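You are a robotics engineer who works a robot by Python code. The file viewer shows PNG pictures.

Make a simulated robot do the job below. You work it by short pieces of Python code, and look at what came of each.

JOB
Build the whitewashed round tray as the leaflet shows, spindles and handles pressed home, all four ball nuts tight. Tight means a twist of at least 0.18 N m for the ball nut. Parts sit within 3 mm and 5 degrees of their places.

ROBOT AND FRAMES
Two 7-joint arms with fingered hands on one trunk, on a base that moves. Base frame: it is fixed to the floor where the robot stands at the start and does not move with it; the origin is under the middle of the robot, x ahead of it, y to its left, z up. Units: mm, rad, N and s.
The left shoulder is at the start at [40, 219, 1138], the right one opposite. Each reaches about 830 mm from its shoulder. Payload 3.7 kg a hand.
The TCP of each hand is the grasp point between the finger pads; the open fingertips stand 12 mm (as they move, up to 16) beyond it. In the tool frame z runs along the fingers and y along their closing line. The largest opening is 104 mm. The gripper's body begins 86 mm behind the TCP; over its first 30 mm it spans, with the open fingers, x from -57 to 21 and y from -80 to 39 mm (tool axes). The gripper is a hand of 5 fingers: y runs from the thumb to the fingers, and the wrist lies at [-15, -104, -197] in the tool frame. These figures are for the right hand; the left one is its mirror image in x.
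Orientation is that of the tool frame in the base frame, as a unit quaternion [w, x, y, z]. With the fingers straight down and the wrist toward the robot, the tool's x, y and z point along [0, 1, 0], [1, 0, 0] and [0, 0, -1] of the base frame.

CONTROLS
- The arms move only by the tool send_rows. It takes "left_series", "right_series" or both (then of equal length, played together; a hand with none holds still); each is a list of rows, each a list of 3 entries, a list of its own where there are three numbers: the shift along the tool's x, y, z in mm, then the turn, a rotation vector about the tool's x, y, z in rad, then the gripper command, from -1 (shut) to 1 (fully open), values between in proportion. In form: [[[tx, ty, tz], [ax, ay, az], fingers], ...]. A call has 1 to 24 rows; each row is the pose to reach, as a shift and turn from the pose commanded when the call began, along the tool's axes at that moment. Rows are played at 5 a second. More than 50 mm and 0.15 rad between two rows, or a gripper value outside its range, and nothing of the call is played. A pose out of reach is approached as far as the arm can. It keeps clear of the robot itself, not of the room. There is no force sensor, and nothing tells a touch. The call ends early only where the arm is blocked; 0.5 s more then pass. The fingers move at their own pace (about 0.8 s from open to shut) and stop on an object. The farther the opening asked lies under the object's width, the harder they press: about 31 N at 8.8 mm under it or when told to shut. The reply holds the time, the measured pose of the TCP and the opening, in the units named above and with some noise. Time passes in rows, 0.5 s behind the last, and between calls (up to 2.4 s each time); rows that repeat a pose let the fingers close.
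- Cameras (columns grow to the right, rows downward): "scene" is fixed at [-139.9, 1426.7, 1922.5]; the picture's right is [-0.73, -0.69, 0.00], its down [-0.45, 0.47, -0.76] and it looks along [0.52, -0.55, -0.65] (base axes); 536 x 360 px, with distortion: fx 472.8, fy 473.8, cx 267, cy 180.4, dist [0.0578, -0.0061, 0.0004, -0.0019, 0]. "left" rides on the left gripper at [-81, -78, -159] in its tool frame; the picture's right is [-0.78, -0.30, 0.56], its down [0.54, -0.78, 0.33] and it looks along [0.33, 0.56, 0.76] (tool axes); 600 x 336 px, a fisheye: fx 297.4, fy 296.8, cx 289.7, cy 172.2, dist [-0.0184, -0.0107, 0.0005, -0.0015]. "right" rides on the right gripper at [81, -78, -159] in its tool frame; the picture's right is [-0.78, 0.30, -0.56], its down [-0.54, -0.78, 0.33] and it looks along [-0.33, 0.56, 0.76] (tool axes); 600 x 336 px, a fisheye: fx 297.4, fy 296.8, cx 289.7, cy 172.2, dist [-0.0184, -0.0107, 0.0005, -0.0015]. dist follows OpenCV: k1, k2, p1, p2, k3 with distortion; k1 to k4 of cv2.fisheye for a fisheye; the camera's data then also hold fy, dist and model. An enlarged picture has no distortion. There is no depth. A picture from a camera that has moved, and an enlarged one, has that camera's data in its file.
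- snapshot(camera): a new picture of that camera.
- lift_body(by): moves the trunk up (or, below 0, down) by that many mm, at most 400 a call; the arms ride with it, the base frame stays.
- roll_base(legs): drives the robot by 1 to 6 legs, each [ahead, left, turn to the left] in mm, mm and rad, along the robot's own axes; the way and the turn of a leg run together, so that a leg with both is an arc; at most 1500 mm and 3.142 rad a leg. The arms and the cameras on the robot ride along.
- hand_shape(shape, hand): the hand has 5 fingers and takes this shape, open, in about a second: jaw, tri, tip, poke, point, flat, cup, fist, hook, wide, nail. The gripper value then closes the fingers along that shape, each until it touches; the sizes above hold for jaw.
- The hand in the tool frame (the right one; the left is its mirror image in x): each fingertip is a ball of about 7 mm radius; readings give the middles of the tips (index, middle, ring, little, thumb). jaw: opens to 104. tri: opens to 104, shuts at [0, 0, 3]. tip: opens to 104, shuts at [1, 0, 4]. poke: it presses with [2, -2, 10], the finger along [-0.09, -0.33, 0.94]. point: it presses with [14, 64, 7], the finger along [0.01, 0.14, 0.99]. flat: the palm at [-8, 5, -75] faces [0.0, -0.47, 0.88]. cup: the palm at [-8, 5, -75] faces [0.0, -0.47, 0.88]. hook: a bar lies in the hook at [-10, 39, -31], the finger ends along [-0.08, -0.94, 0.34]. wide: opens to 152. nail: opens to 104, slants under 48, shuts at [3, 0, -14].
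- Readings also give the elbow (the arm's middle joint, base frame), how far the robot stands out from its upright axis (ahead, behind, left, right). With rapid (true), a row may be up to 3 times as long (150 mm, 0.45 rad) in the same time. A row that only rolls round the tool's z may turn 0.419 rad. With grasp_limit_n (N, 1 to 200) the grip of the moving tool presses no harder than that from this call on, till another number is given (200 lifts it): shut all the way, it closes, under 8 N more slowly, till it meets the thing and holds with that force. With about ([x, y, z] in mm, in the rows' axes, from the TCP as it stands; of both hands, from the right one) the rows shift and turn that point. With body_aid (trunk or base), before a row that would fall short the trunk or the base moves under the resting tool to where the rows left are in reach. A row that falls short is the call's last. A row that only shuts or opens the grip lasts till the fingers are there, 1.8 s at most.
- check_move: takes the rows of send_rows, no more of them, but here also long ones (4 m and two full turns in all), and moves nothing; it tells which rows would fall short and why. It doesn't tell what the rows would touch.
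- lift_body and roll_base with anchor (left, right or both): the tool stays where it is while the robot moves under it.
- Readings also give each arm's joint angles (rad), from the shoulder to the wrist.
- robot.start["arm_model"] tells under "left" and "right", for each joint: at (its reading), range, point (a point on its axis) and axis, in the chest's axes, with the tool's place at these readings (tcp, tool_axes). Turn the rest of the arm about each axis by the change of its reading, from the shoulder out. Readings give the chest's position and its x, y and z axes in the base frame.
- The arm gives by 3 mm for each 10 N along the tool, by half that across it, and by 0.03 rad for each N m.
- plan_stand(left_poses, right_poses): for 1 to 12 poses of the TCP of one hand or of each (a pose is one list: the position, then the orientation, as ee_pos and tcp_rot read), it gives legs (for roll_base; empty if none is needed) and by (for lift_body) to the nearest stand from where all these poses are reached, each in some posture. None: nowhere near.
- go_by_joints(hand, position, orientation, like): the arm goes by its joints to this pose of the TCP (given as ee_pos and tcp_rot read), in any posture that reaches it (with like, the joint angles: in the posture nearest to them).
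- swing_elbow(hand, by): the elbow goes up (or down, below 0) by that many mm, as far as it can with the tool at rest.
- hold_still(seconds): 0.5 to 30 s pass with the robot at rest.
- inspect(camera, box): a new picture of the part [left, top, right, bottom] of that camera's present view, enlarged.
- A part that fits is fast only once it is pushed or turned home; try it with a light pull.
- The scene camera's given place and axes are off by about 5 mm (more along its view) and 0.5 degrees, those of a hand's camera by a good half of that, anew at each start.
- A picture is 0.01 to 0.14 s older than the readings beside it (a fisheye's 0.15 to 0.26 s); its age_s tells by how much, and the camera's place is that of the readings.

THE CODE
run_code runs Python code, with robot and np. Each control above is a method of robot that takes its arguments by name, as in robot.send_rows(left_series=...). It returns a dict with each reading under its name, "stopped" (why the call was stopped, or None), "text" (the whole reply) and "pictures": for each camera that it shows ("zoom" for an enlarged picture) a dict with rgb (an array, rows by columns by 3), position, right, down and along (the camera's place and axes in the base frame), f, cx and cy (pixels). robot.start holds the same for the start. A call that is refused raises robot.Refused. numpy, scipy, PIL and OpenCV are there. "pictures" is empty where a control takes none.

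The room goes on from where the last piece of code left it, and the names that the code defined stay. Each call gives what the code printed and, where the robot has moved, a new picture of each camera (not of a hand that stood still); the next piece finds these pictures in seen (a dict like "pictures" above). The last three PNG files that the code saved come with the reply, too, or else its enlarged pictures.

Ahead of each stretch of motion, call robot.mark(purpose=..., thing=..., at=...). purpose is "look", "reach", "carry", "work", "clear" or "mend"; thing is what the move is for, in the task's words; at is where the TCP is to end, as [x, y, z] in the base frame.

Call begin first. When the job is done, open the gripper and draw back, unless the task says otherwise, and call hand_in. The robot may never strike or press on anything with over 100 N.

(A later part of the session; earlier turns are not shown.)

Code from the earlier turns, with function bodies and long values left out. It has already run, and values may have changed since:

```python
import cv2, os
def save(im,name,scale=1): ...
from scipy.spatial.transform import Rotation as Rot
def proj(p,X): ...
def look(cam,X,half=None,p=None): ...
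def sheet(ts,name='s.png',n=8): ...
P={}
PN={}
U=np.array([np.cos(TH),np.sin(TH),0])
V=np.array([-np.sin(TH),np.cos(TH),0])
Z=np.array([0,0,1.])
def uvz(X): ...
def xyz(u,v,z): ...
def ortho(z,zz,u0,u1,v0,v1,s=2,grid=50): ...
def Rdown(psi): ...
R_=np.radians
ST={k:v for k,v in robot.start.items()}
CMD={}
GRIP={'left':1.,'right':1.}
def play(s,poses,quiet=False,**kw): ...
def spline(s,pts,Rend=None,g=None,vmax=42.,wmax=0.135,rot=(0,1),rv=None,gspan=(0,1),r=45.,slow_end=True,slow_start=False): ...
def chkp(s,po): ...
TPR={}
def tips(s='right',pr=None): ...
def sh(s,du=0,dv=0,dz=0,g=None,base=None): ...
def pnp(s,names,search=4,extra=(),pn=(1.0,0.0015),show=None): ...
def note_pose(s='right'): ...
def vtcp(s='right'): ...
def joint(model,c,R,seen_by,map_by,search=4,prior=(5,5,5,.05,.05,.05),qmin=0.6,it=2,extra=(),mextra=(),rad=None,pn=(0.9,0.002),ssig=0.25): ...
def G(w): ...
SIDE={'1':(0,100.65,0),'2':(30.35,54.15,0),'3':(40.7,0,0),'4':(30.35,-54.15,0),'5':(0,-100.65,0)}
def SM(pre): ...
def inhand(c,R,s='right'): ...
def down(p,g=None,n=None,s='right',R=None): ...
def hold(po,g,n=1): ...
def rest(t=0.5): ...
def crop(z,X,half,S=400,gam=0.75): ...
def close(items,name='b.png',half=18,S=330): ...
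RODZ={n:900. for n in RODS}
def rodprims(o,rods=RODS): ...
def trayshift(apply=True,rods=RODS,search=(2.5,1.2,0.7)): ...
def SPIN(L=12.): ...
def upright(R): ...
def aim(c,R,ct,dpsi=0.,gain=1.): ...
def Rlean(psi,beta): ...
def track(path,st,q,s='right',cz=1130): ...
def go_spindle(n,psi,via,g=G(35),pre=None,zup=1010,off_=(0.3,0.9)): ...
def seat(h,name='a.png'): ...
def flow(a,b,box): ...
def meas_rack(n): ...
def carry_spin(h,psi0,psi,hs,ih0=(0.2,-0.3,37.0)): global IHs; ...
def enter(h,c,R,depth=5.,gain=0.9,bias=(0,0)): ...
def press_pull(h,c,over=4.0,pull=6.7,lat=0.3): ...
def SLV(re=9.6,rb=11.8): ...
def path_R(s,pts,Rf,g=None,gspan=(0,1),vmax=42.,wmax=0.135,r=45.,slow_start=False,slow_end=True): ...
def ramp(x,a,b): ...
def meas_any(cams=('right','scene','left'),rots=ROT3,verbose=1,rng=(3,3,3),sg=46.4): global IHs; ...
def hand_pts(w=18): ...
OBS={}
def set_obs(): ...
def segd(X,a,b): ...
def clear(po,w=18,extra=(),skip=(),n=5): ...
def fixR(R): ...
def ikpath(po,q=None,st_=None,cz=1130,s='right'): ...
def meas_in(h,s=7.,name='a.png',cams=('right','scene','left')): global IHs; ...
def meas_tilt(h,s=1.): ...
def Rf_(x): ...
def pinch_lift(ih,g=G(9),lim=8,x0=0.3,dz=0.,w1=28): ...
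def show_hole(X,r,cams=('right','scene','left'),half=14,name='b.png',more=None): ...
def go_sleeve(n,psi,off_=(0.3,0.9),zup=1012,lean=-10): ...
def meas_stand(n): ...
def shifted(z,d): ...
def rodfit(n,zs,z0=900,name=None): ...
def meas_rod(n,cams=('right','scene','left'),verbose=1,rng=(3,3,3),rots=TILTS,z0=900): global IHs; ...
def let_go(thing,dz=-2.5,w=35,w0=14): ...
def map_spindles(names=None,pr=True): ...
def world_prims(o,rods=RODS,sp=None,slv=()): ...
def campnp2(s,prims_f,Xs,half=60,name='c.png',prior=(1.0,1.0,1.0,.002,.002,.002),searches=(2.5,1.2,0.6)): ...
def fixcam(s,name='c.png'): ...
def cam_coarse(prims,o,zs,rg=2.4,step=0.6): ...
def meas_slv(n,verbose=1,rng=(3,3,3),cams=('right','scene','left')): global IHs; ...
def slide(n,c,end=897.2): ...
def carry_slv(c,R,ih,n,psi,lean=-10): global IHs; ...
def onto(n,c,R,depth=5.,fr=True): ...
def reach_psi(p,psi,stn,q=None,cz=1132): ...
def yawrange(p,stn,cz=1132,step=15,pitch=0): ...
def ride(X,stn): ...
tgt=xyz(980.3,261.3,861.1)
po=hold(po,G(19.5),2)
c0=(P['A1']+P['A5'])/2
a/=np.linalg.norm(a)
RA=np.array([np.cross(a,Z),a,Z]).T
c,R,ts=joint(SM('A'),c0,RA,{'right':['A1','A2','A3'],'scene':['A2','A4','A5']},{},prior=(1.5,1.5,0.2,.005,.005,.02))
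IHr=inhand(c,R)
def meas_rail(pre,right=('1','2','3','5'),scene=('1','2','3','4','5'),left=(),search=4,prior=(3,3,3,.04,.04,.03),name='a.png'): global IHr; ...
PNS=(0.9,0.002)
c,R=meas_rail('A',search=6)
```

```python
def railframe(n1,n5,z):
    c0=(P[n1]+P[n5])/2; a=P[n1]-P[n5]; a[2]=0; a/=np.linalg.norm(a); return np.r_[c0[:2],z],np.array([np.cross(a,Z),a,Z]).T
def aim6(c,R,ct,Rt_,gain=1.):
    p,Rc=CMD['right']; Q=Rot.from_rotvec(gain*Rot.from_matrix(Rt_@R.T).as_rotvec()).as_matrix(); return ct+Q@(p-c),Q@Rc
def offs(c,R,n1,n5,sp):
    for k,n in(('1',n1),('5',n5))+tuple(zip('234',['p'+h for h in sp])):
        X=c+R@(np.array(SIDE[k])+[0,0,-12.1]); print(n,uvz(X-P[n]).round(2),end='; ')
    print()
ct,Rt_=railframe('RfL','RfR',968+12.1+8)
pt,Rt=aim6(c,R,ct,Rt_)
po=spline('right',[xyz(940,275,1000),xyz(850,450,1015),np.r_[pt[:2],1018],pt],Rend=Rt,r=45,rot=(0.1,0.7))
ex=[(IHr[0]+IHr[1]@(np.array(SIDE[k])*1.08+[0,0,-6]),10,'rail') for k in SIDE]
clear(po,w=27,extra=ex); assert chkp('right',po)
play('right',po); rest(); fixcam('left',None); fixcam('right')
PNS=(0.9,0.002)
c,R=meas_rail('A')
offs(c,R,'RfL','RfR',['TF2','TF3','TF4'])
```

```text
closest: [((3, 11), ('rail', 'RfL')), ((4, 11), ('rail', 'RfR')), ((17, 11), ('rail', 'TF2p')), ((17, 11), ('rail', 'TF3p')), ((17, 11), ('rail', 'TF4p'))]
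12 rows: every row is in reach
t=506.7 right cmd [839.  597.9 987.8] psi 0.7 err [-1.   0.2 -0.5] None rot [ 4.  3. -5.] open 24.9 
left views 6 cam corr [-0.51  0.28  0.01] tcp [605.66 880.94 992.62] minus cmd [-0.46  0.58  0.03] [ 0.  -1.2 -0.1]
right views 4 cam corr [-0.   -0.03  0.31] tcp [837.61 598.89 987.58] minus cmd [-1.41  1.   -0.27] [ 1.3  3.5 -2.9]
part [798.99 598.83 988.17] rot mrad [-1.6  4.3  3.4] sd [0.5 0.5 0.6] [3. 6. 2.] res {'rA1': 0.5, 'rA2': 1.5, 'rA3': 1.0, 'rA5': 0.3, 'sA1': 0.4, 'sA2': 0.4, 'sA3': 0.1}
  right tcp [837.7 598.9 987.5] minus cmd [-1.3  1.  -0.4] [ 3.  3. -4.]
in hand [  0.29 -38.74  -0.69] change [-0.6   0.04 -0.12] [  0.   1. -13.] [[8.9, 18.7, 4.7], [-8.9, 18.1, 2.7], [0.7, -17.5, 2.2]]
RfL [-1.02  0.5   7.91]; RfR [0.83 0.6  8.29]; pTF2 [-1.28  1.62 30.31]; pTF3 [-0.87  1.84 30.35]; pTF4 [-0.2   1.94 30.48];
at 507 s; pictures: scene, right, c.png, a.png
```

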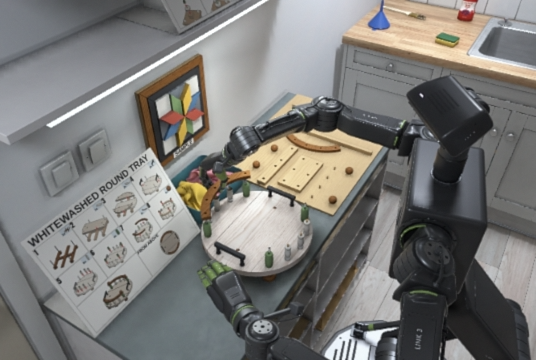

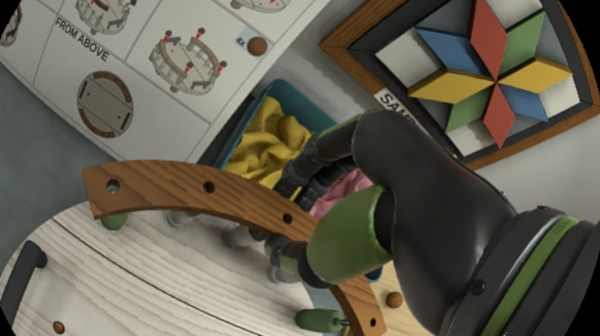

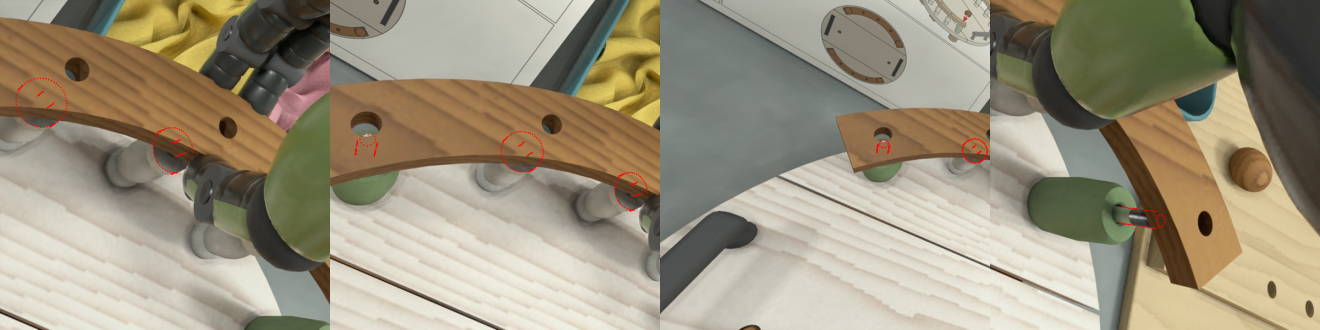

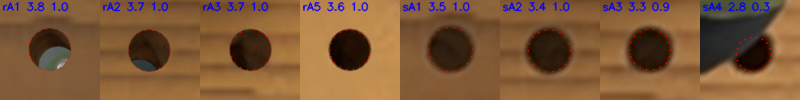

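```python
ct,Rt_=railframe('RfL','RfR',968+12.1+2.8)
pt,Rt=aim6(c,R,ct+xyz(0,-0.1,0),Rt_,gain=0.9)
play('right',down(pt,R=Rt)); rest(); fixcam('left',None)
c,R=meas_rail('A')
offs(c,R,'RfL','RfR',['TF2','TF3','TF4'])
def rail_edges(c,R,half_ang=49.3):
    a=np.radians(np.linspace(-half_ang,half_ang,70)); E=[]
    for r in(131.75,158.25):
        for z in(0,-12.1): E.append(np.c_[-104.3+r*np.cos(a),r*np.sin(a),np.full(70,z)])
    for k in SIDE:
        t=np.linspace(0,2*np.pi,16,endpoint=False); E.append(np.array(SIDE[k])+3.7*np.c_[np.cos(t),np.sin(t),0*t])
    return np.vstack(E)@R.T+c
def show_ends(c,R,ns,cams=('right','scene','left'),half=20,S=330,name='b.png',dz=5):
    rows=[]; E=rail_edges(c,R); th=np.linspace(0,2*np.pi,12,endpoint=False)
    for n in ns:
        ims=[]; X=P[n]+dz*Z; C=P[n]+2.05*(np.outer(np.cos(th),U)+np.outer(np.sin(th),V))
        for k in cams:
            z=look(k,X)
            if z is None: ims.append(np.zeros((S,S,3),np.uint8)); continue
            s=z['f']/((X-z['position'])@z['along']); cc=proj(z,X); kk=S/2/(half*s); im=crop(z,X,half,S,gam=0.6)
            for pts,col in((E,(0,255,255)),(C,(255,0,0))):
                for uv in (proj(z,pts)-cc)*kk+S/2:
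                    if np.all(np.abs(uv)<2000): cv2.circle(im,(int(round(uv[0])),int(round(uv[1]))),1,col,-1)
            ims.append(im)
        rows.append(np.hstack(ims))
    save(np.vstack(rows),name)
show_ends(c,R,['RfL','RfR'],S=400)
```

```text
t=507.8 right cmd [839.1 596.9 982.7] psi 0.2 err [-0.8  1.  -0.2] None rot [ 6. -0. -7.] open 23.7 
left views 6 cam corr [-0.44  0.32  0.04] tcp [605.72 880.83 992.69] minus cmd [-0.4   0.47  0.09] [ 0.  -1.4 -0.4]
part [798.65 599.72 983.13] rot mrad [  3.  -15.2 -22.4] sd [0.5 0.5 0.6] [3. 6. 2.] res {'rA1': 0.8, 'rA2': 1.3, 'rA3': 1.0, 'rA5': 0.2, 'sA1': 0.2, 'sA2': 0.3, 'sA3': 0.2}
  right tcp [837.8 598.3 983.4] minus cmd [-1.3  1.4  0.7] [ 4.  0. -5.]
in hand [  1.38 -39.11   0.04] change [ 1.09 -0.37  0.73] [-13.   2.  17.] [[8.9, 18.7, 4.7], [-8.5, 18.1, 3.2], [0.7, -17.5, 2.2]]
RfL [1.47 1.42 3.34]; RfR [-1.87  1.56  2.76]; pTF2 [-0.    1.76 26.11]; pTF3 [-0.99  1.73 26.09]; pTF4 [-1.71  2.11 25.77];
at 508 s; pictures: scene, right, a.png, b.png
```

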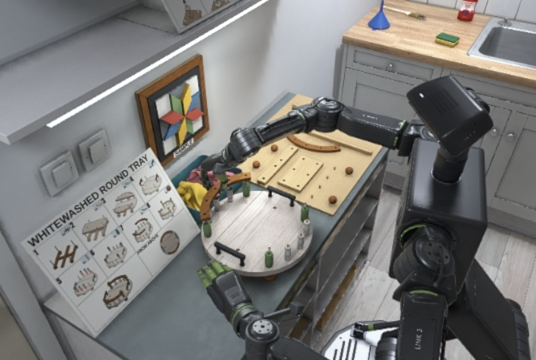

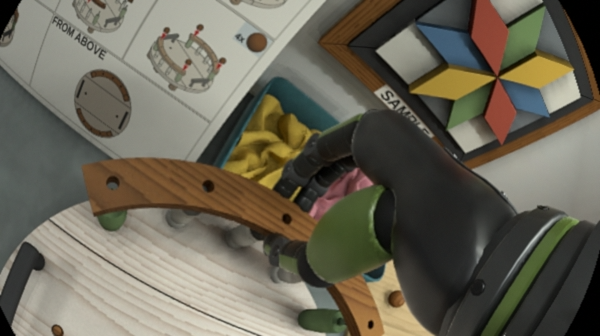

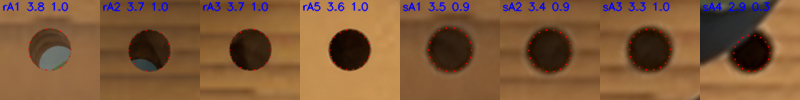

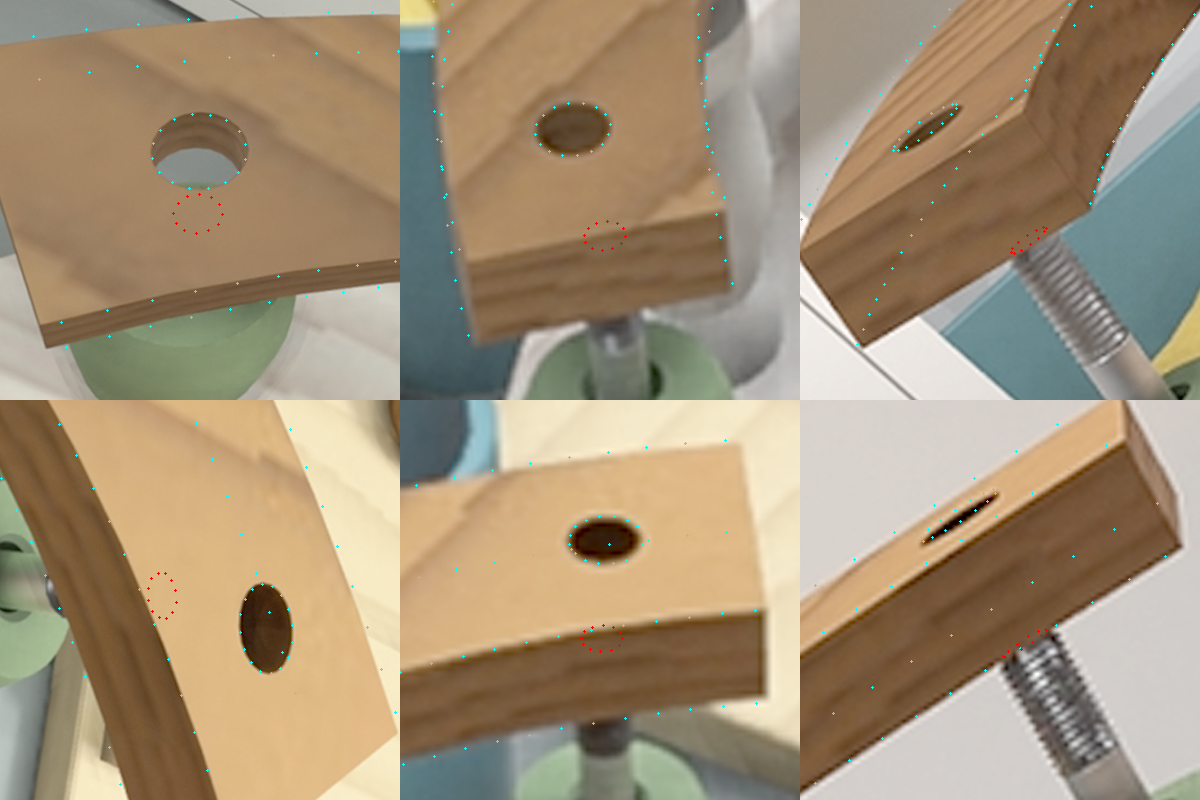

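```python
for i in range(3):
    rest(0.7); c,R=meas_rail('A'); offs(c,R,'RfL','RfR',[])
```

```text
part [798.67 599.73 983.14] rot mrad [  2.9 -15.6 -22.4] sd [0.5 0.5 0.6] [3. 6. 2.] res {'rA1': 0.7, 'rA2': 1.6, 'rA3': 1.0, 'rA5': 0.2, 'sA1': 0.3, 'sA2': 0.3, 'sA3': 0.3}
  right tcp [837.8 598.3 983.4] minus cmd [-1.3  1.4  0.7] [ 4.  0. -5.]
in hand [  1.4  -39.1    0.06] change [0.02 0.01 0.01] [-0. -0.  0.] [[8.9, 18.7, 4.7], [-8.5, 18.1, 3.2], [0.7, -17.5, 2.2]]
RfL [1.49 1.43 3.35]; RfR [-1.85  1.57  2.78]; 
part [798.66 599.72 983.15] rot mrad [  2.9 -15.7 -22.5] sd [0.5 0.5 0.6] [3. 6. 2.] res {'rA1': 0.7, 'rA2': 1.6, 'rA3': 1.0, 'rA5': 0.2, 'sA1': 0.3, 'sA2': 0.3, 'sA3': 0.2}
  right tcp [837.8 598.3 983.5] minus cmd [-1.3  1.4  0.7] [ 4.  0. -5.]
in hand [  1.4  -39.1    0.06] change [ 0. -0. -0.] [-0.  0.  0.] [[8.9, 18.7, 4.7], [-8.5, 18.1, 3.2], [0.7, -17.5, 2.2]]
RfL [1.49 1.42 3.35]; RfR [-1.87  1.56  2.79]; 
part [798.66 599.71 983.14] rot mrad [  2.8 -15.8 -22.5] sd [0.5 0.5 0.6] [3. 6. 2.] res {'rA1': 0.7, 'rA2': 1.6, 'rA3': 1.0, 'rA5': 0.2, 'sA1': 0.3, 'sA2': 0.3, 'sA3': 0.2}
  right tcp [837.8 598.3 983.5] minus cmd [-1.3  1.4  0.7] [ 4.  0. -5.]
in hand [  1.4  -39.1    0.07] change [-0.    0.    0.01] [-0. -0.  0.] [[8.9, 18.7, 4.7], [-8.5, 18.1, 3.2], [0.7, -17.5, 2.2]]
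RfL [1.5  1.41 3.34]; RfR [-1.87  1.55  2.79];
at 510 s; pictures: scene, a.png
```

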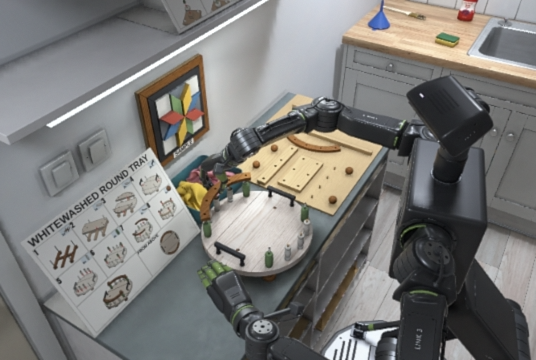

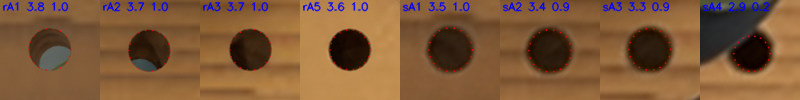

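```python
ct,Rt_=railframe('RfL','RfR',968+12.1+1.8)
pt,Rt=aim6(c,R,ct+xyz(0,-0.1,0),Rt_,gain=1.0)
play('right',[(pt,Rt,GRIP['right'])]); rest()
c,R=meas_rail('A'); offs(c,R,'RfL','RfR',['TF2','TF3','TF4'])
```

```text
t=510.9 right cmd [839.5 596.  980.9] psi 1.2 err [-0.8  0.6  0.6] None rot [-7. -0. -1.] open 23.7 
part [799.11 597.14 981.32] rot mrad [-12.9  -8.6  -6.1] sd [0.5 0.5 0.6] [3. 6. 2.] res {'rA1': 1.1, 'rA2': 0.9, 'rA3': 0.9, 'rA5': 0.7, 'sA1': 0.5, 'sA2': 0.7, 'sA3': 0.7}
  right tcp [838.1 596.3 981.4] minus cmd [-1.3  0.3  0.5] [-4. -0. -4.]
in hand [  1.48 -39.02   0.41] change [0.08 0.08 0.34] [-8. -5.  2.] [[8.1, 18.7, 3.5], [-9.3, 18.4, 4.7], [0.7, -17.5, 2.2]]
RfL [ 0.22 -1.34 -0.07]; RfR [ 0.13 -1.23  2.57]; pTF2 [-0.49 -0.51 23.24]; pTF3 [-0.6  -0.38 24.02]; pTF4 [-0.45 -0.18 24.63];
at 511 s; pictures: scene, a.png
```

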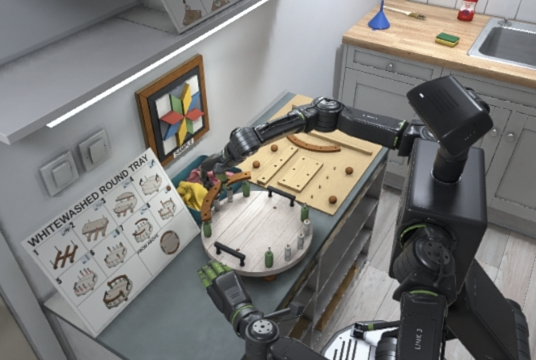

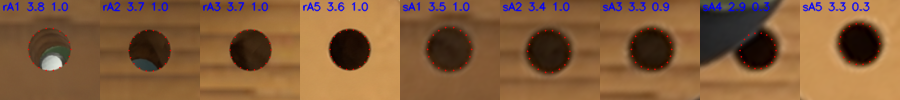

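```python
p,Rc=CMD['right']; Q=Rot.from_rotvec(0.006*U).as_matrix(); cc=c.copy()
p1=cc+Q@(p-cc)+xyz(-0.1,0.6,0); g=GRIP['right']
play('right',[(p1,Q@Rc,g),(p1-3*Z,Q@Rc,g),(p1-6*Z,Q@Rc,g)]); rest(); fixcam('left',None)
c,R=meas_rail('A'); offs(c,R,'RfL','RfR',['TF2','TF3','TF4'])
show_ends(c,R,['RfL','RfR'],S=330)
```

```text
t=512.5 right cmd [839.4 596.6 974.8] psi 1.2 err [ 1.  -0.3 -0.7] None rot [ 1. -2. -4.] open 22.9 
left views 6 cam corr [-0.44  0.26  0.1 ] tcp [605.72 880.84 992.71] minus cmd [-0.4   0.48  0.11] [ 0.3 -1.2 -0.4]
part [799.82 597.39 974.93] rot mrad [-19.3  10.1  -9.5] sd [0.5 0.5 0.6] [3. 6. 2.] res {'rA1': 0.7, 'rA2': 1.5, 'rA3': 1.2, 'rA5': 0.3, 'sA1': 0.3, 'sA2': 0.4, 'sA3': 0.2}
  right tcp [838.7 596.4 974.4] minus cmd [-0.7 -0.2 -0.4] [ 1. -1. -3.]
in hand [  1.67 -38.86  -0.23] change [ 0.19  0.16 -0.63] [ 20. -17.   4.] [[8.1, 18.7, 3.5], [-9.3, 18.4, 4.7], [0.7, -17.5, 2.2]]
RfL [ 1.03 -1.18 -7.12]; RfR [ 0.29 -1.04 -3.17]; pTF2 [ 0.16 -0.45 15.93]; pTF3 [-0.12 -0.35 16.87]; pTF4 [-0.14 -0.11 18.02];
at 513 s; pictures: scene, right, a.png, b.png
```

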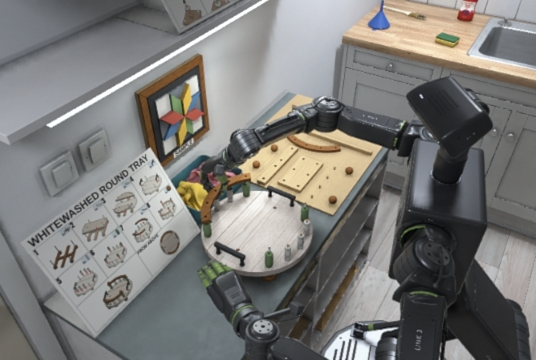

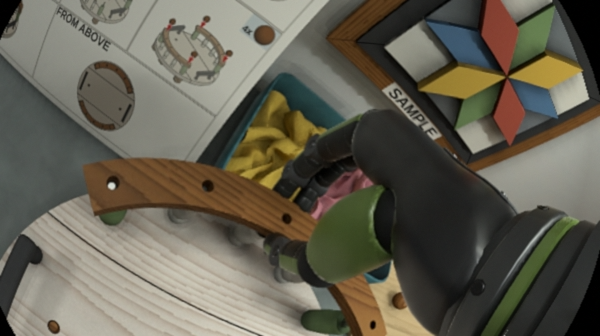

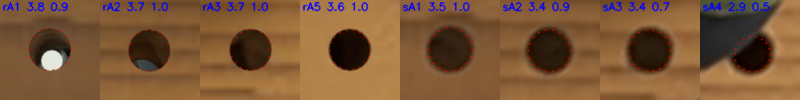

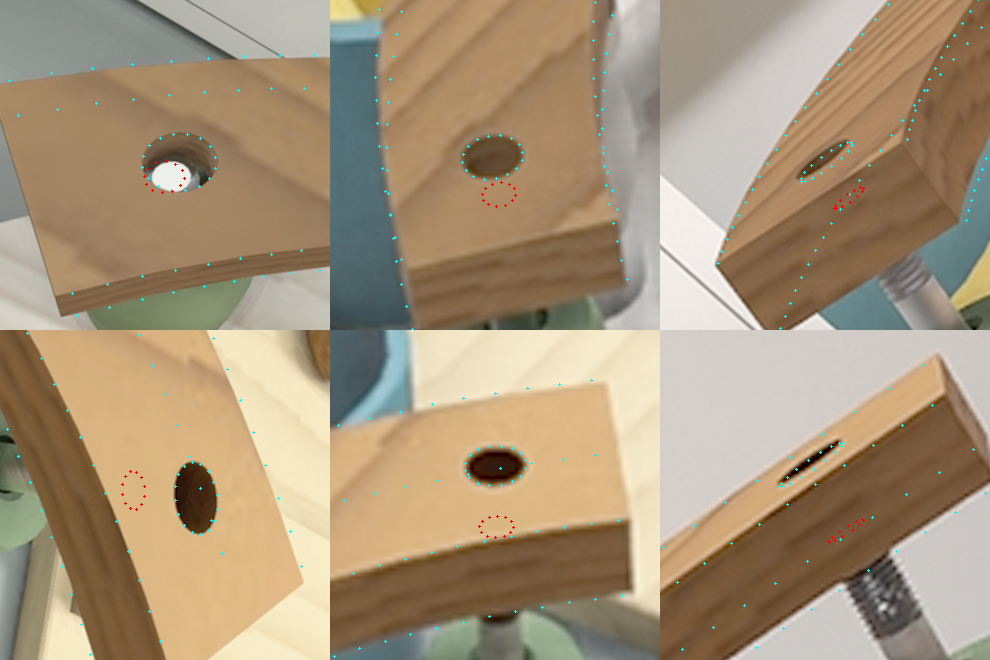

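```python
p,Rc=CMD['right']; Q=Rot.from_rotvec(0.014*U-0.006*V).as_matrix(); cc=c.copy()
p1=cc+Q@(p-cc)+xyz(-0.2,0.3,0)
play('right',[(p1-d*Z,Q@Rc,g) for d in(3.5,7,9.5,12)]); rest()
c,R=meas_rail('A'); offs(c,R,'RfL','RfR',['TF2','TF3','TF4'])
X=P['pTF3']; close([('scene',X),('left',X)],half=110,S=600)
```

```text
t=514.1 right cmd [839.2 596.9 963.1] psi 1.2 err [-1.   0.3 -0.2] None rot [-3.  2. -4.] open 22.9 
part [799.36 597.46 963.73] rot mrad [-9.7 13.4 -4.5] sd [0.4 0.5 0.7] [4. 8. 2.] res {'rA1': 1.3, 'rA2': 1.3, 'rA3': 1.1, 'rA5': 0.4, 'sA2': 0.3, 'sA3': 0.2, 'sA5': 0.3}
  right tcp [838.1 596.8 963. ] minus cmd [-1.  -0.1 -0.1] [-4.  3. -4.]
in hand [  1.35 -38.75  -0.51] change [-0.32  0.11 -0.28] [ 5.  0. -6.] [[8.1, 18.7, 3.5], [-9.6, 18.7, 3.5], [0.7, -17.5, 2.2]]
RfL [  0.03  -0.97 -17.36]; RfR [  0.29  -0.87 -15.34]; pTF2 [-0.6  -0.1   5.14]; pTF3 [-0.61  0.04  5.53]; pTF4 [-0.37  0.23  6.2 ];
at 515 s; pictures: scene, right, a.png, b.png
```

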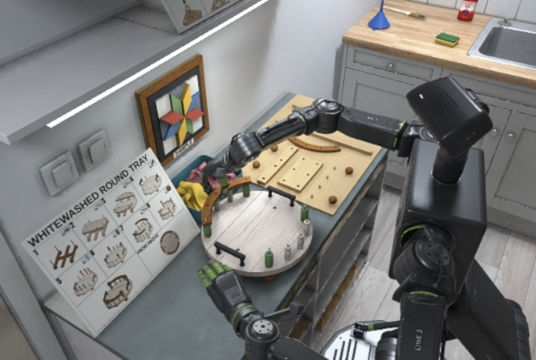

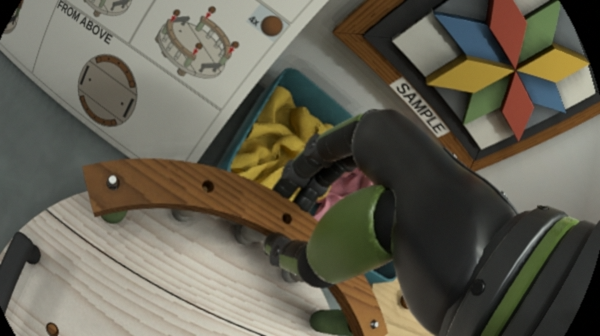

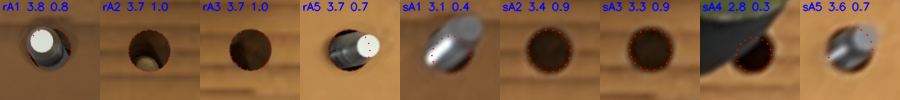

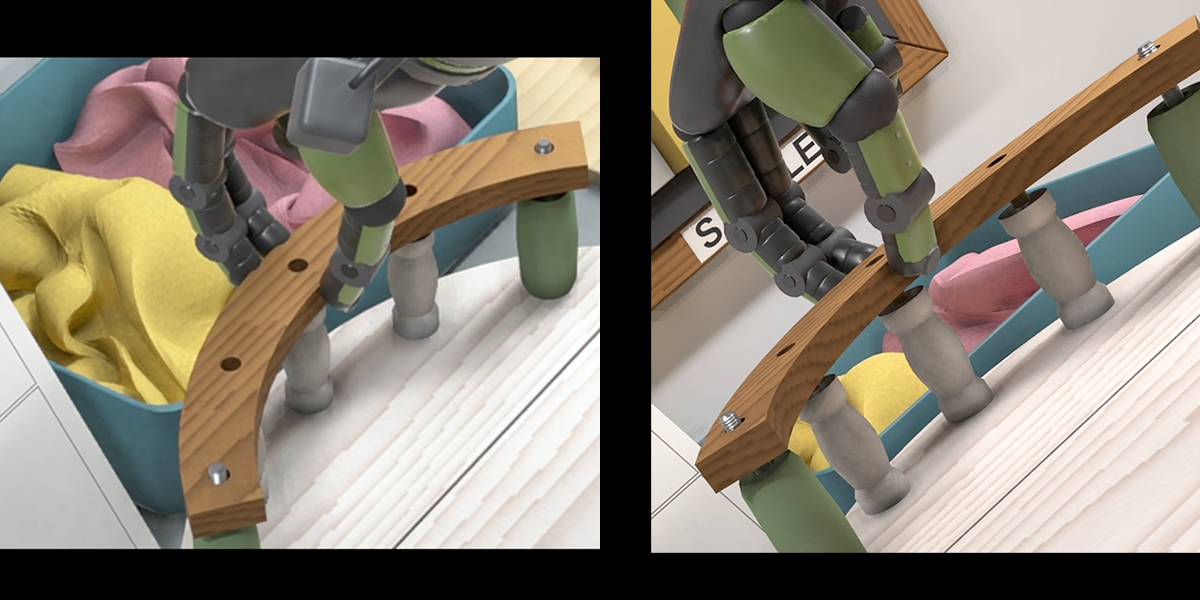

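```python
play('right',[sh('right',dz=-d) for d in(3,5.5,7)]); rest()
c,R=meas_rail('A'); offs(c,R,'RfL','RfR',['TF2','TF3','TF4'])
X=P['pTF3']; close([('scene',X),('left',X)],half=110,S=600)
```

```text
t=515.7 right cmd [839.2 596.9 956.1] psi 1.2 err [-0.1 -0.3  0.4] None rot [-3. -1. -4.] open 22.8 
part [799.85 597.76 960.12] rot mrad [25.6 81.5 -6. ] sd [0.5 0.6 1.2] [11. 23.  3.] res {'rA1': 6.8, 'rA2': 9.5, 'rA3': 3.1, 'rA5': 0.7, 'sA3': 0.1}
  right tcp [838.5 597.  956.6] minus cmd [-0.6  0.1  0.5] [-3.  1. -4.]
in hand [  1.41 -38.69  -3.41] change [ 0.05  0.06 -2.9 ] [69. 36.  2.] [[8.1, 18.7, 3.5], [-9.6, 18.7, 3.5], [0.7, -17.5, 2.2]]
RfL [ -0.04  -0.28 -17.39]; RfR [ -0.3   -0.11 -22.44]; pTF2 [-0.89  0.6   1.41]; pTF3 [-1.07  0.75 -0.81]; pTF4 [-0.94  0.96 -1.34];
at 516 s; pictures: scene, right, a.png, b.png
```

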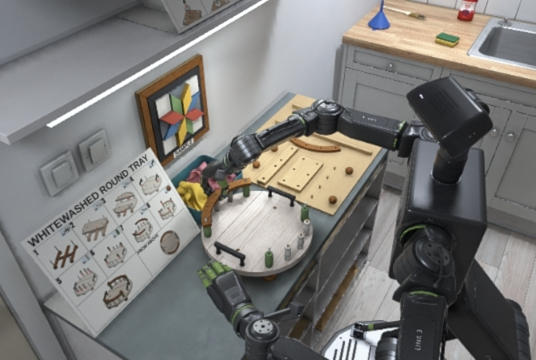

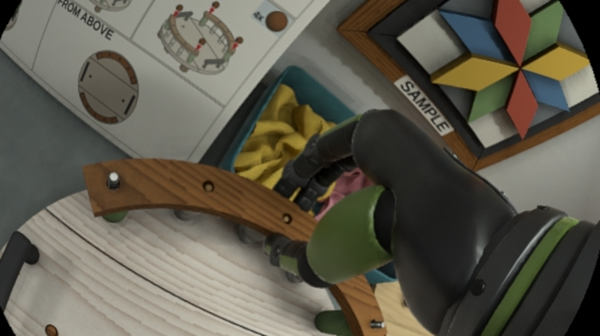

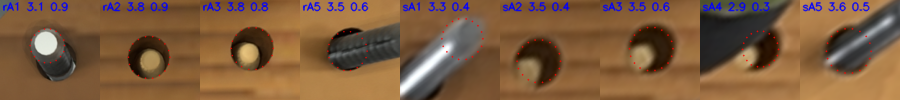

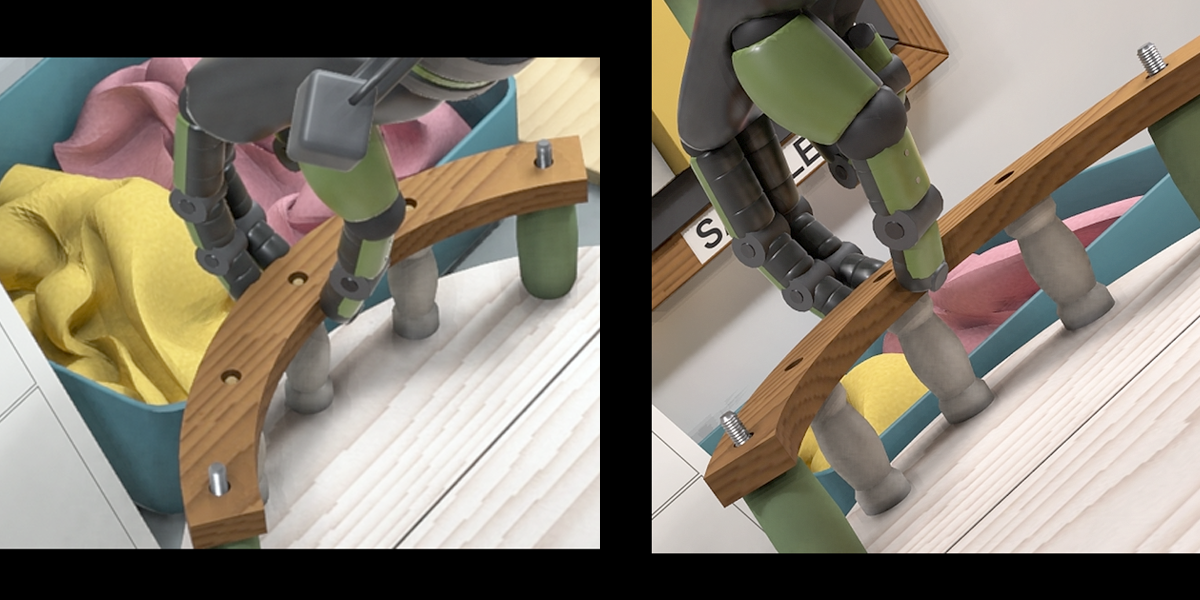

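```python
let_go('arc rail',dz=0.5,w=42,w0=26); rest()
z1=look('scene',xyz(783,110,860),half=150); a=ortho(z1,861.6,660,910,20,220,s=3,grid=20); save(a,'a.png')
X=P['pTF3']; close([('scene',X),('left',X)],half=110,S=600)
```

```text
at 518 s; pictures: scene, right, a.png, b.png
```

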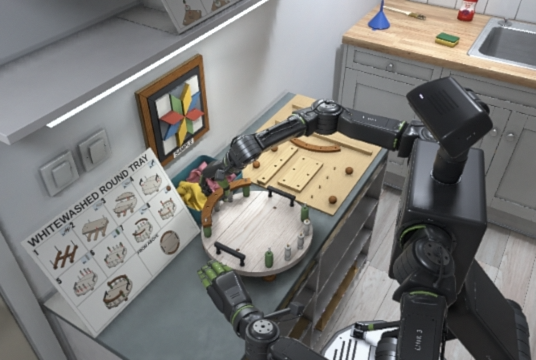

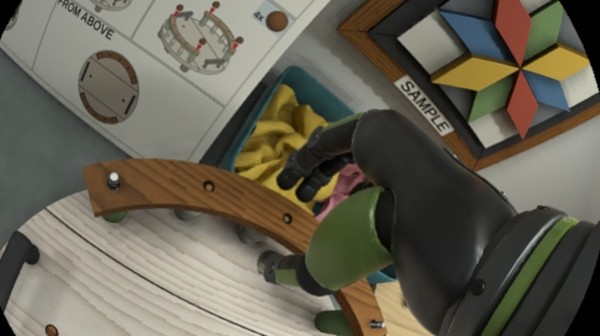

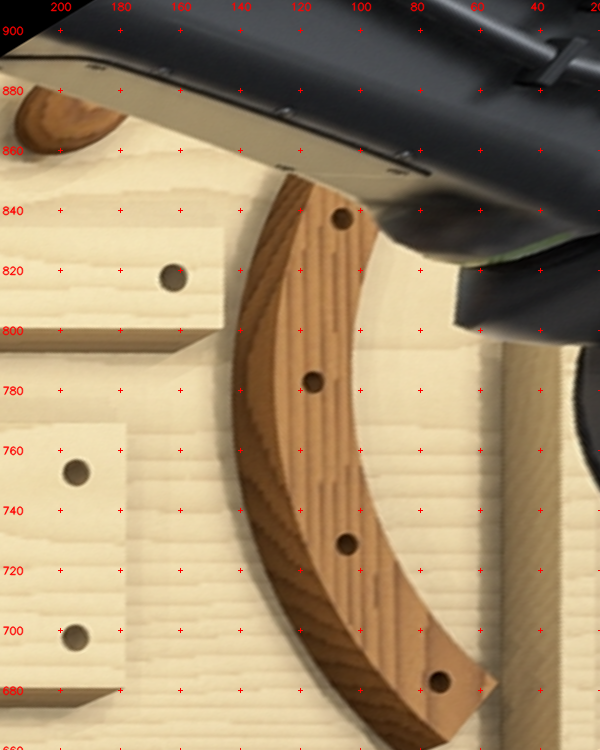

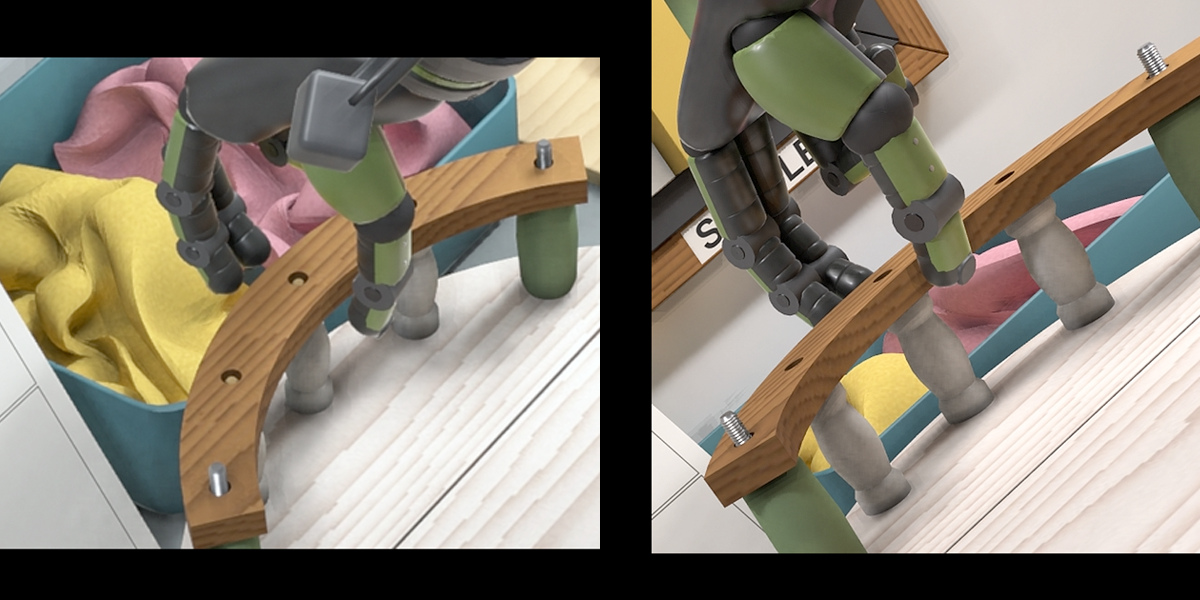

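```python
OBS_R=[]
def set_obs2():
    set_obs()
    for side,ns in(('F',['RfL','pTF2','pTF3','pTF4','RfR']),('N',['RnL','pTN4','pTN3','pTN2','RnR'])):
        if side in OBS_R:
            for i in range(4): OBS['rail%s%d'%(side,i)]=(np.r_[P[ns[i]][:2],945],np.r_[P[ns[i+1]][:2],945],14)
OBS_R.append('F'); set_obs2()
tgt=P['E3']+xyz(-2,0,0); tgt[2]=884
robot.mark(purpose='reach',thing='arc rail',at=[float(x) for x in tgt-23*Z])
p0=CMD['right'][0]
po=spline('right',[np.r_[p0[:2],1012],xyz(800,300,1000),np.r_[tgt[:2],960],tgt],Rend=Rdown(R_(90)),g=G(37),gspan=(0.5,0.8),r=45,rot=(0.12,0.8),slow_start=True)
clear(po[2:],w=42); ikpath(po); assert chkp('right',po)
play('right',po); rest(); print(ST['right_fingertips'])
pnp('right',['E5','E4','E3','E1'],show='a.png')
print([uvz(t).round(1) for t in tips()[[0,1,4]]])
map_spindles(['TN2','TN3','TN4']); trayshift()
X=P['pTF3']; close([('scene',P['E3']+20*Z),('scene',X)],half=110,S=500)
```

```text
closest: [((22, 16), ('index', 'counter')), ((22, 16), ('thumb', 'counter')), ((27, 2), ('thumb', 'RfR')), ((37, 2), ('thumb', 'railF3'))]
ik: worst err 0 least margin (0.36, 5, 15)
19 rows: every row is in reach
t=522.6 right cmd [780.7 115.7 884. ] psi 90.0 err [-0.6 -1.4 -0.7] None rot [-4.  2.  0.] open 36.7 
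[[8.8, 26.5, 4.1], [-9.0, 27.0, 3.8], [-24.6, -6.6, -54.7], [-36.2, -8.6, -62.6], [-0.2, -27.0, 2.5]]
right pnp n=4 maxres 3.9 tcp [779.7 115.  883.6] minus cmd [-1.  -0.6 -0.4] [ -4.    5.3 -15.8]
[array([771.3, 141.7, 879.4]), array([789.1, 141.9, 879.6]), array([779.5,  88. , 881.2])]
TN2 [560.24 544.55] moved [ 0.13 -0.01]; TN3 [549.87 598.87] moved [-0.02 -0.  ]; TN4 [560.67 653.11] moved [ 0.02 -0.  ]; 
tray moved [-0.05 -0.1  -0.  ] mrad -1.0
at 523 s; pictures: scene, right, a.png, b.png
```

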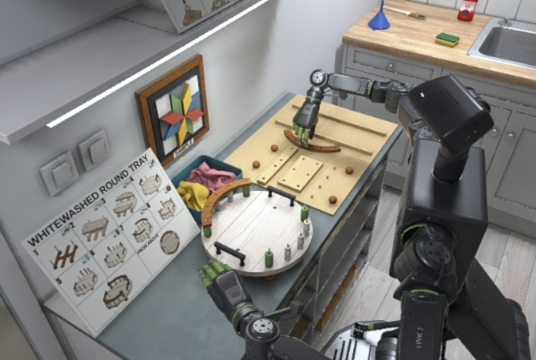

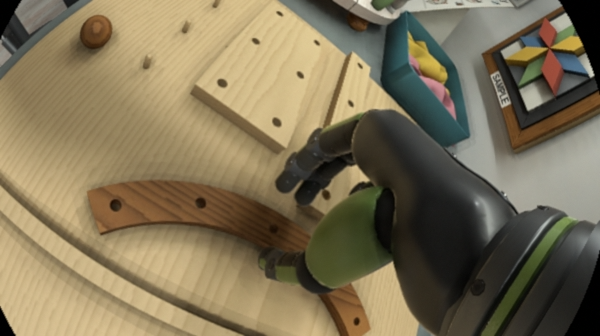

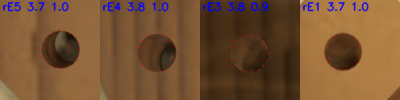

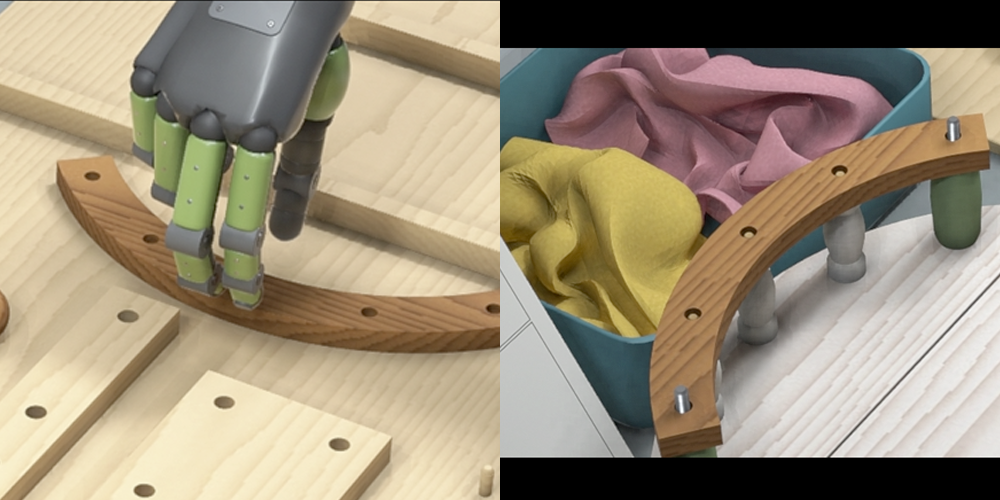

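```python
RODZ['RfL']=RODZ['RfR']=958
tgt=xyz(781.8,116.3,861.2)
po=down(tgt,R=Rdown(R_(90.6))); po=hold(po,G(19.5),2)
play('right',po,grasp_limit_n=12); rest(); print(ST['right_fingertips'])
c0,R0=railframe('E5','E1',861.6); IHr=inhand(c0,R0)
c,R=meas_rail('A',search=6,prior=(2,2,0.3,.005,.005,.03),name=None or 'c.png')
assert 21<ST['right_opening']<29
robot.mark(purpose='carry',thing='arc rail',at=[float(x) for x in P['pTN3']+8*Z])
play('right',[sh('right',dz=d) for d in(4,12,26,40)]); rest()
c,R=meas_rail('A',search=6)
```

```text
t=525.4 right cmd [781.8 116.3 861.2] psi 90.6 err [-2.4 -0.7 -0.5] None rot [-2.  4. -2.] open 22.4 
[[8.5, 17.5, 4.3], [-8.8, 18.2, 4.0], [-25.1, -4.6, -64.6], [-37.4, -4.4, -70.0], [-0.5, -18.6, 3.5]]
part [782.64  76.03 861.67] rot mrad [  -1.6   -1.  1573.2] sd [0.2 0.4 0.3] [4. 2. 2.] res {'rA1': 0.6, 'rA2': 1.1, 'rA3': 0.4, 'rA5': 0.1, 'sA1': 0.2, 'sA2': 0.4, 'sA4': 0.6}
  right tcp [780.5 115.5 861.2] minus cmd [-1.3 -0.8  0. ] [-1.  3. -2.]
in hand [ -1.79 -39.52  -0.4 ] change [1.29 0.87 0.44] [ 0. -1. -2.] [[8.5, 17.5, 4.3], [-8.8, 18.2, 4.0], [-0.5, -18.6, 3.5]]
t=527.2 right cmd [781.8 116.3 901.2] psi 90.6 err [-2.2 -1.5  0.4] None rot [-2.  4. -2.] open 22.7 
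part [782.53  75.8  901.88] rot mrad [   3.3    2.2 1574.2] sd [0.4 0.7 0.6] [8. 3. 2.] res {'rA1': 0.7, 'rA2': 1.2, 'rA3': 0.5, 'rA5': 0.2, 'sA2': 0.2, 'sA4': 0.3, 'sA5': 0.4}
  right tcp [780.3 115.4 901.5] minus cmd [-1.5 -0.9  0.3] [-2.  3. -2.]
in hand [ -1.86 -39.64  -0.26] change [-0.06 -0.12  0.14] [-2.  5. -1.] [[8.5, 17.5, 4.3], [-8.8, 18.2, 4.0], [-0.5, -18.6, 3.5]]
at 528 s; pictures: scene, right, c.png, a.png
```

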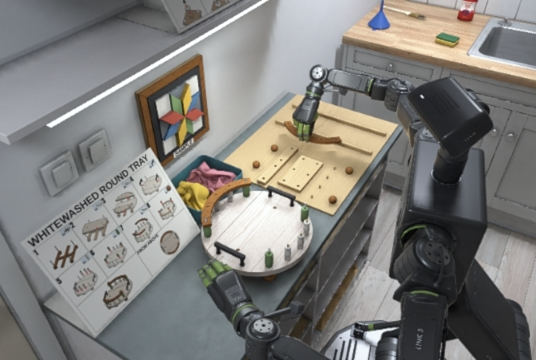

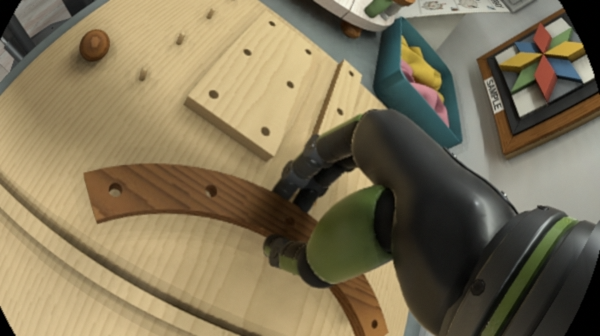

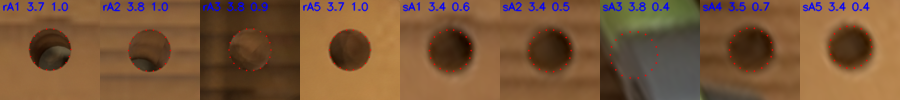

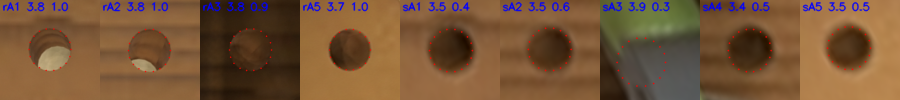

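```python
ct,Rt_=railframe('RnR','RnL',968+12.1+5)
pt,Rt=aim6(c,R,ct,Rt_)
po=spline('right',[xyz(760,170,1010),xyz(640,450,1018),np.r_[pt[:2],1016],pt],Rend=Rt,r=45,rot=(0.12,0.75))
ex=[(IHr[0]+IHr[1]@(np.array(SIDE[k])*1.08+[0,0,-6]),10,'rail') for k in SIDE]
clear(po,w=27,extra=ex); ikpath(po); assert chkp('right',po)
play('right',po); rest(); fixcam('left',None)
c,R=meas_rail('A',search=5)
offs(c,R,'RnR','RnL',['TN2','TN3','TN4'])
show_ends(c,R,['RnR','RnL'],S=330)
```

```text
closest: [((-1, 18), ('rail', 'RnR')), ((2, 18), ('rail', 'RnL')), ((13, 18), ('rail', 'TN2p')), ((14, 18), ('rail', 'TN3p')), ((14, 18), ('rail', 'TN4p'))]
ik: worst err 0 least margin (0.18, 5, 13)
19 rows: every row is in reach
t=531.9 right cmd [550.1 599.2 984.4] psi -180.0 err [0.6 0.2 0.2] None rot [-1.  0. -3.] open 22.8 
left views 6 cam corr [ 0.52 -0.12 -0.05] tcp [605.78 880.84 992.74] minus cmd [-0.34  0.48  0.14] [ 0.3 -0.9 -0.6]
part [589.21 603.28 983.02] rot mrad [  -64.9    15.8 -3134.2] sd [0.3 0.6 0.7] [2. 8. 1.] res {'rA1': 2.6, 'rA2': 1.3, 'rA3': 2.1, 'rA5': 1.5, 'sA1': 1.5, 'sA4': 0.7, 'sA5': 0.8}
  right tcp [549.5 600.5 984.4] minus cmd [-0.6  1.4 -0. ] [ 0.  1. -3.]
in hand [ -2.87 -39.66   1.39] change [-1.01 -0.02  1.65] [-39.  -7. -15.] [[9.3, 17.7, 4.4], [-8.8, 18.2, 4.0], [0.2, -18.0, 2.5]]
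RnR [-0.58  3.96  1.9 ]; RnL [-3.24  3.88  3.92]; pTN2 [-1.51  4.49 26.08]; pTN3 [-1.83  4.24 27.06]; pTN4 [-2.64  4.22 27.18];
at 532 s; pictures: scene, right, a.png, b.png
```

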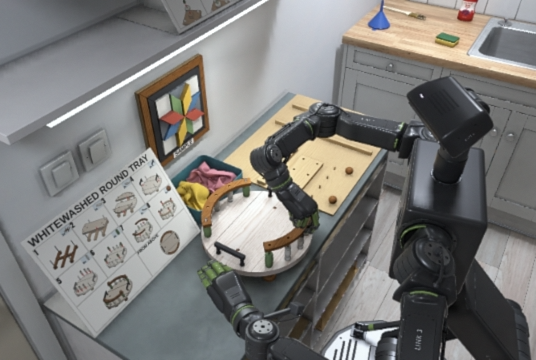

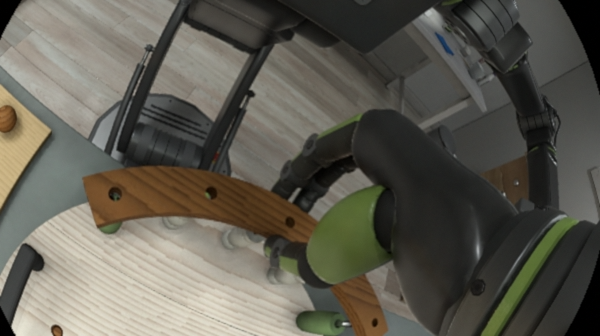

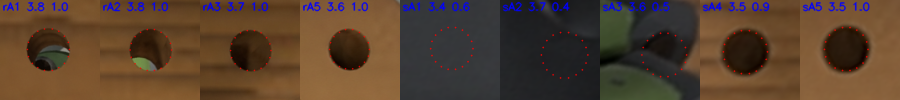

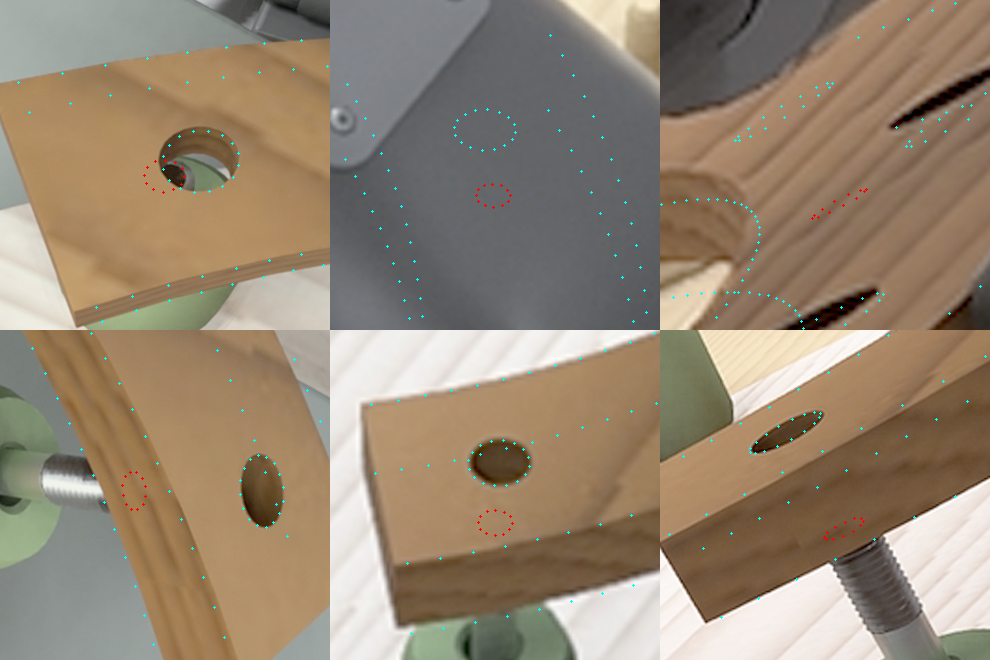

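```python
PN.pop(note_pose('right'),None); PL=PN[note_pose('left')].copy()
def meas_rail2(right=('1','2','3','5'),scene=('4','5'),left=('4','5'),search=4,prior=(3,3,3,.04,.04,.03),mp=None):
    global IHr
    pl_=note_pose('left'); keepT=TPR[pl_].copy(); keepP=PN[pl_].copy(); TPR[pl_]=2*keepP
    p,Rt=vtcp(); c0=p+Rt@IHr[0]; R0=Rt@IHr[1]; sb={k:['A'+x for x in v] for k,v in(('right',right),('scene',scene),('left',left)) if v}
    try: c,R,ts=joint(SM('A'),c0,R0,sb,mp or {},prior=prior,search=search,pn=PNS,it=3)
    finally: TPR[pl_]=keepT; PN[pl_]=keepP
    sheet(ts,'a.png',n=12); new=inhand(c,R)
    print('in hand',new[0].round(2),'change',(new[0]-IHr[0]).round(2),(Rot.from_matrix(new[1]@IHr[1].T).as_rotvec()*1000).round(0),np.array(ST['right_fingertips'])[[0,1,4]].tolist()); IHr=new; return c,R
c,R=meas_rail2(search=3)
offs(c,R,'RnR','RnL',['TN2','TN3','TN4'])
show_ends(c,R,['RnR','RnL'],S=400)
```

```text
part [589.67 603.05 984.68] rot mrad [  -12.8   -11.5 -3130.8] sd [0.4 0.5 0.7] [ 5. 10.  2.] res {'rA1': 1.2, 'rA2': 1.1, 'rA3': 0.6, 'rA5': 0.5, 'sA4': 0.5, 'sA5': 0.5, 'lA5': 0.0}
  left tcp [605.8 880.9 992.7] minus cmd [-0.3  0.6  0.1] [ 0. -1. -1.]
  right tcp [549.7 600.2 984.6] minus cmd [-0.4  1.   0.2] [-2.  0. -3.]
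in hand [ -2.97 -39.95  -0.08] change [-0.1  -0.28 -1.46] [33. 15. -4.] [[9.3, 17.7, 4.4], [-8.8, 18.2, 4.0], [0.2, -18.0, 2.5]]
RnR [0.72 3.53 5.32]; RnL [-2.82  3.44  3.82]; pTN2 [-0.43  3.94 27.68]; pTN3 [-1.    3.65 27.37]; pTN4 [-2.04  3.66 26.89];
at 532 s; pictures: a.png, b.png
```

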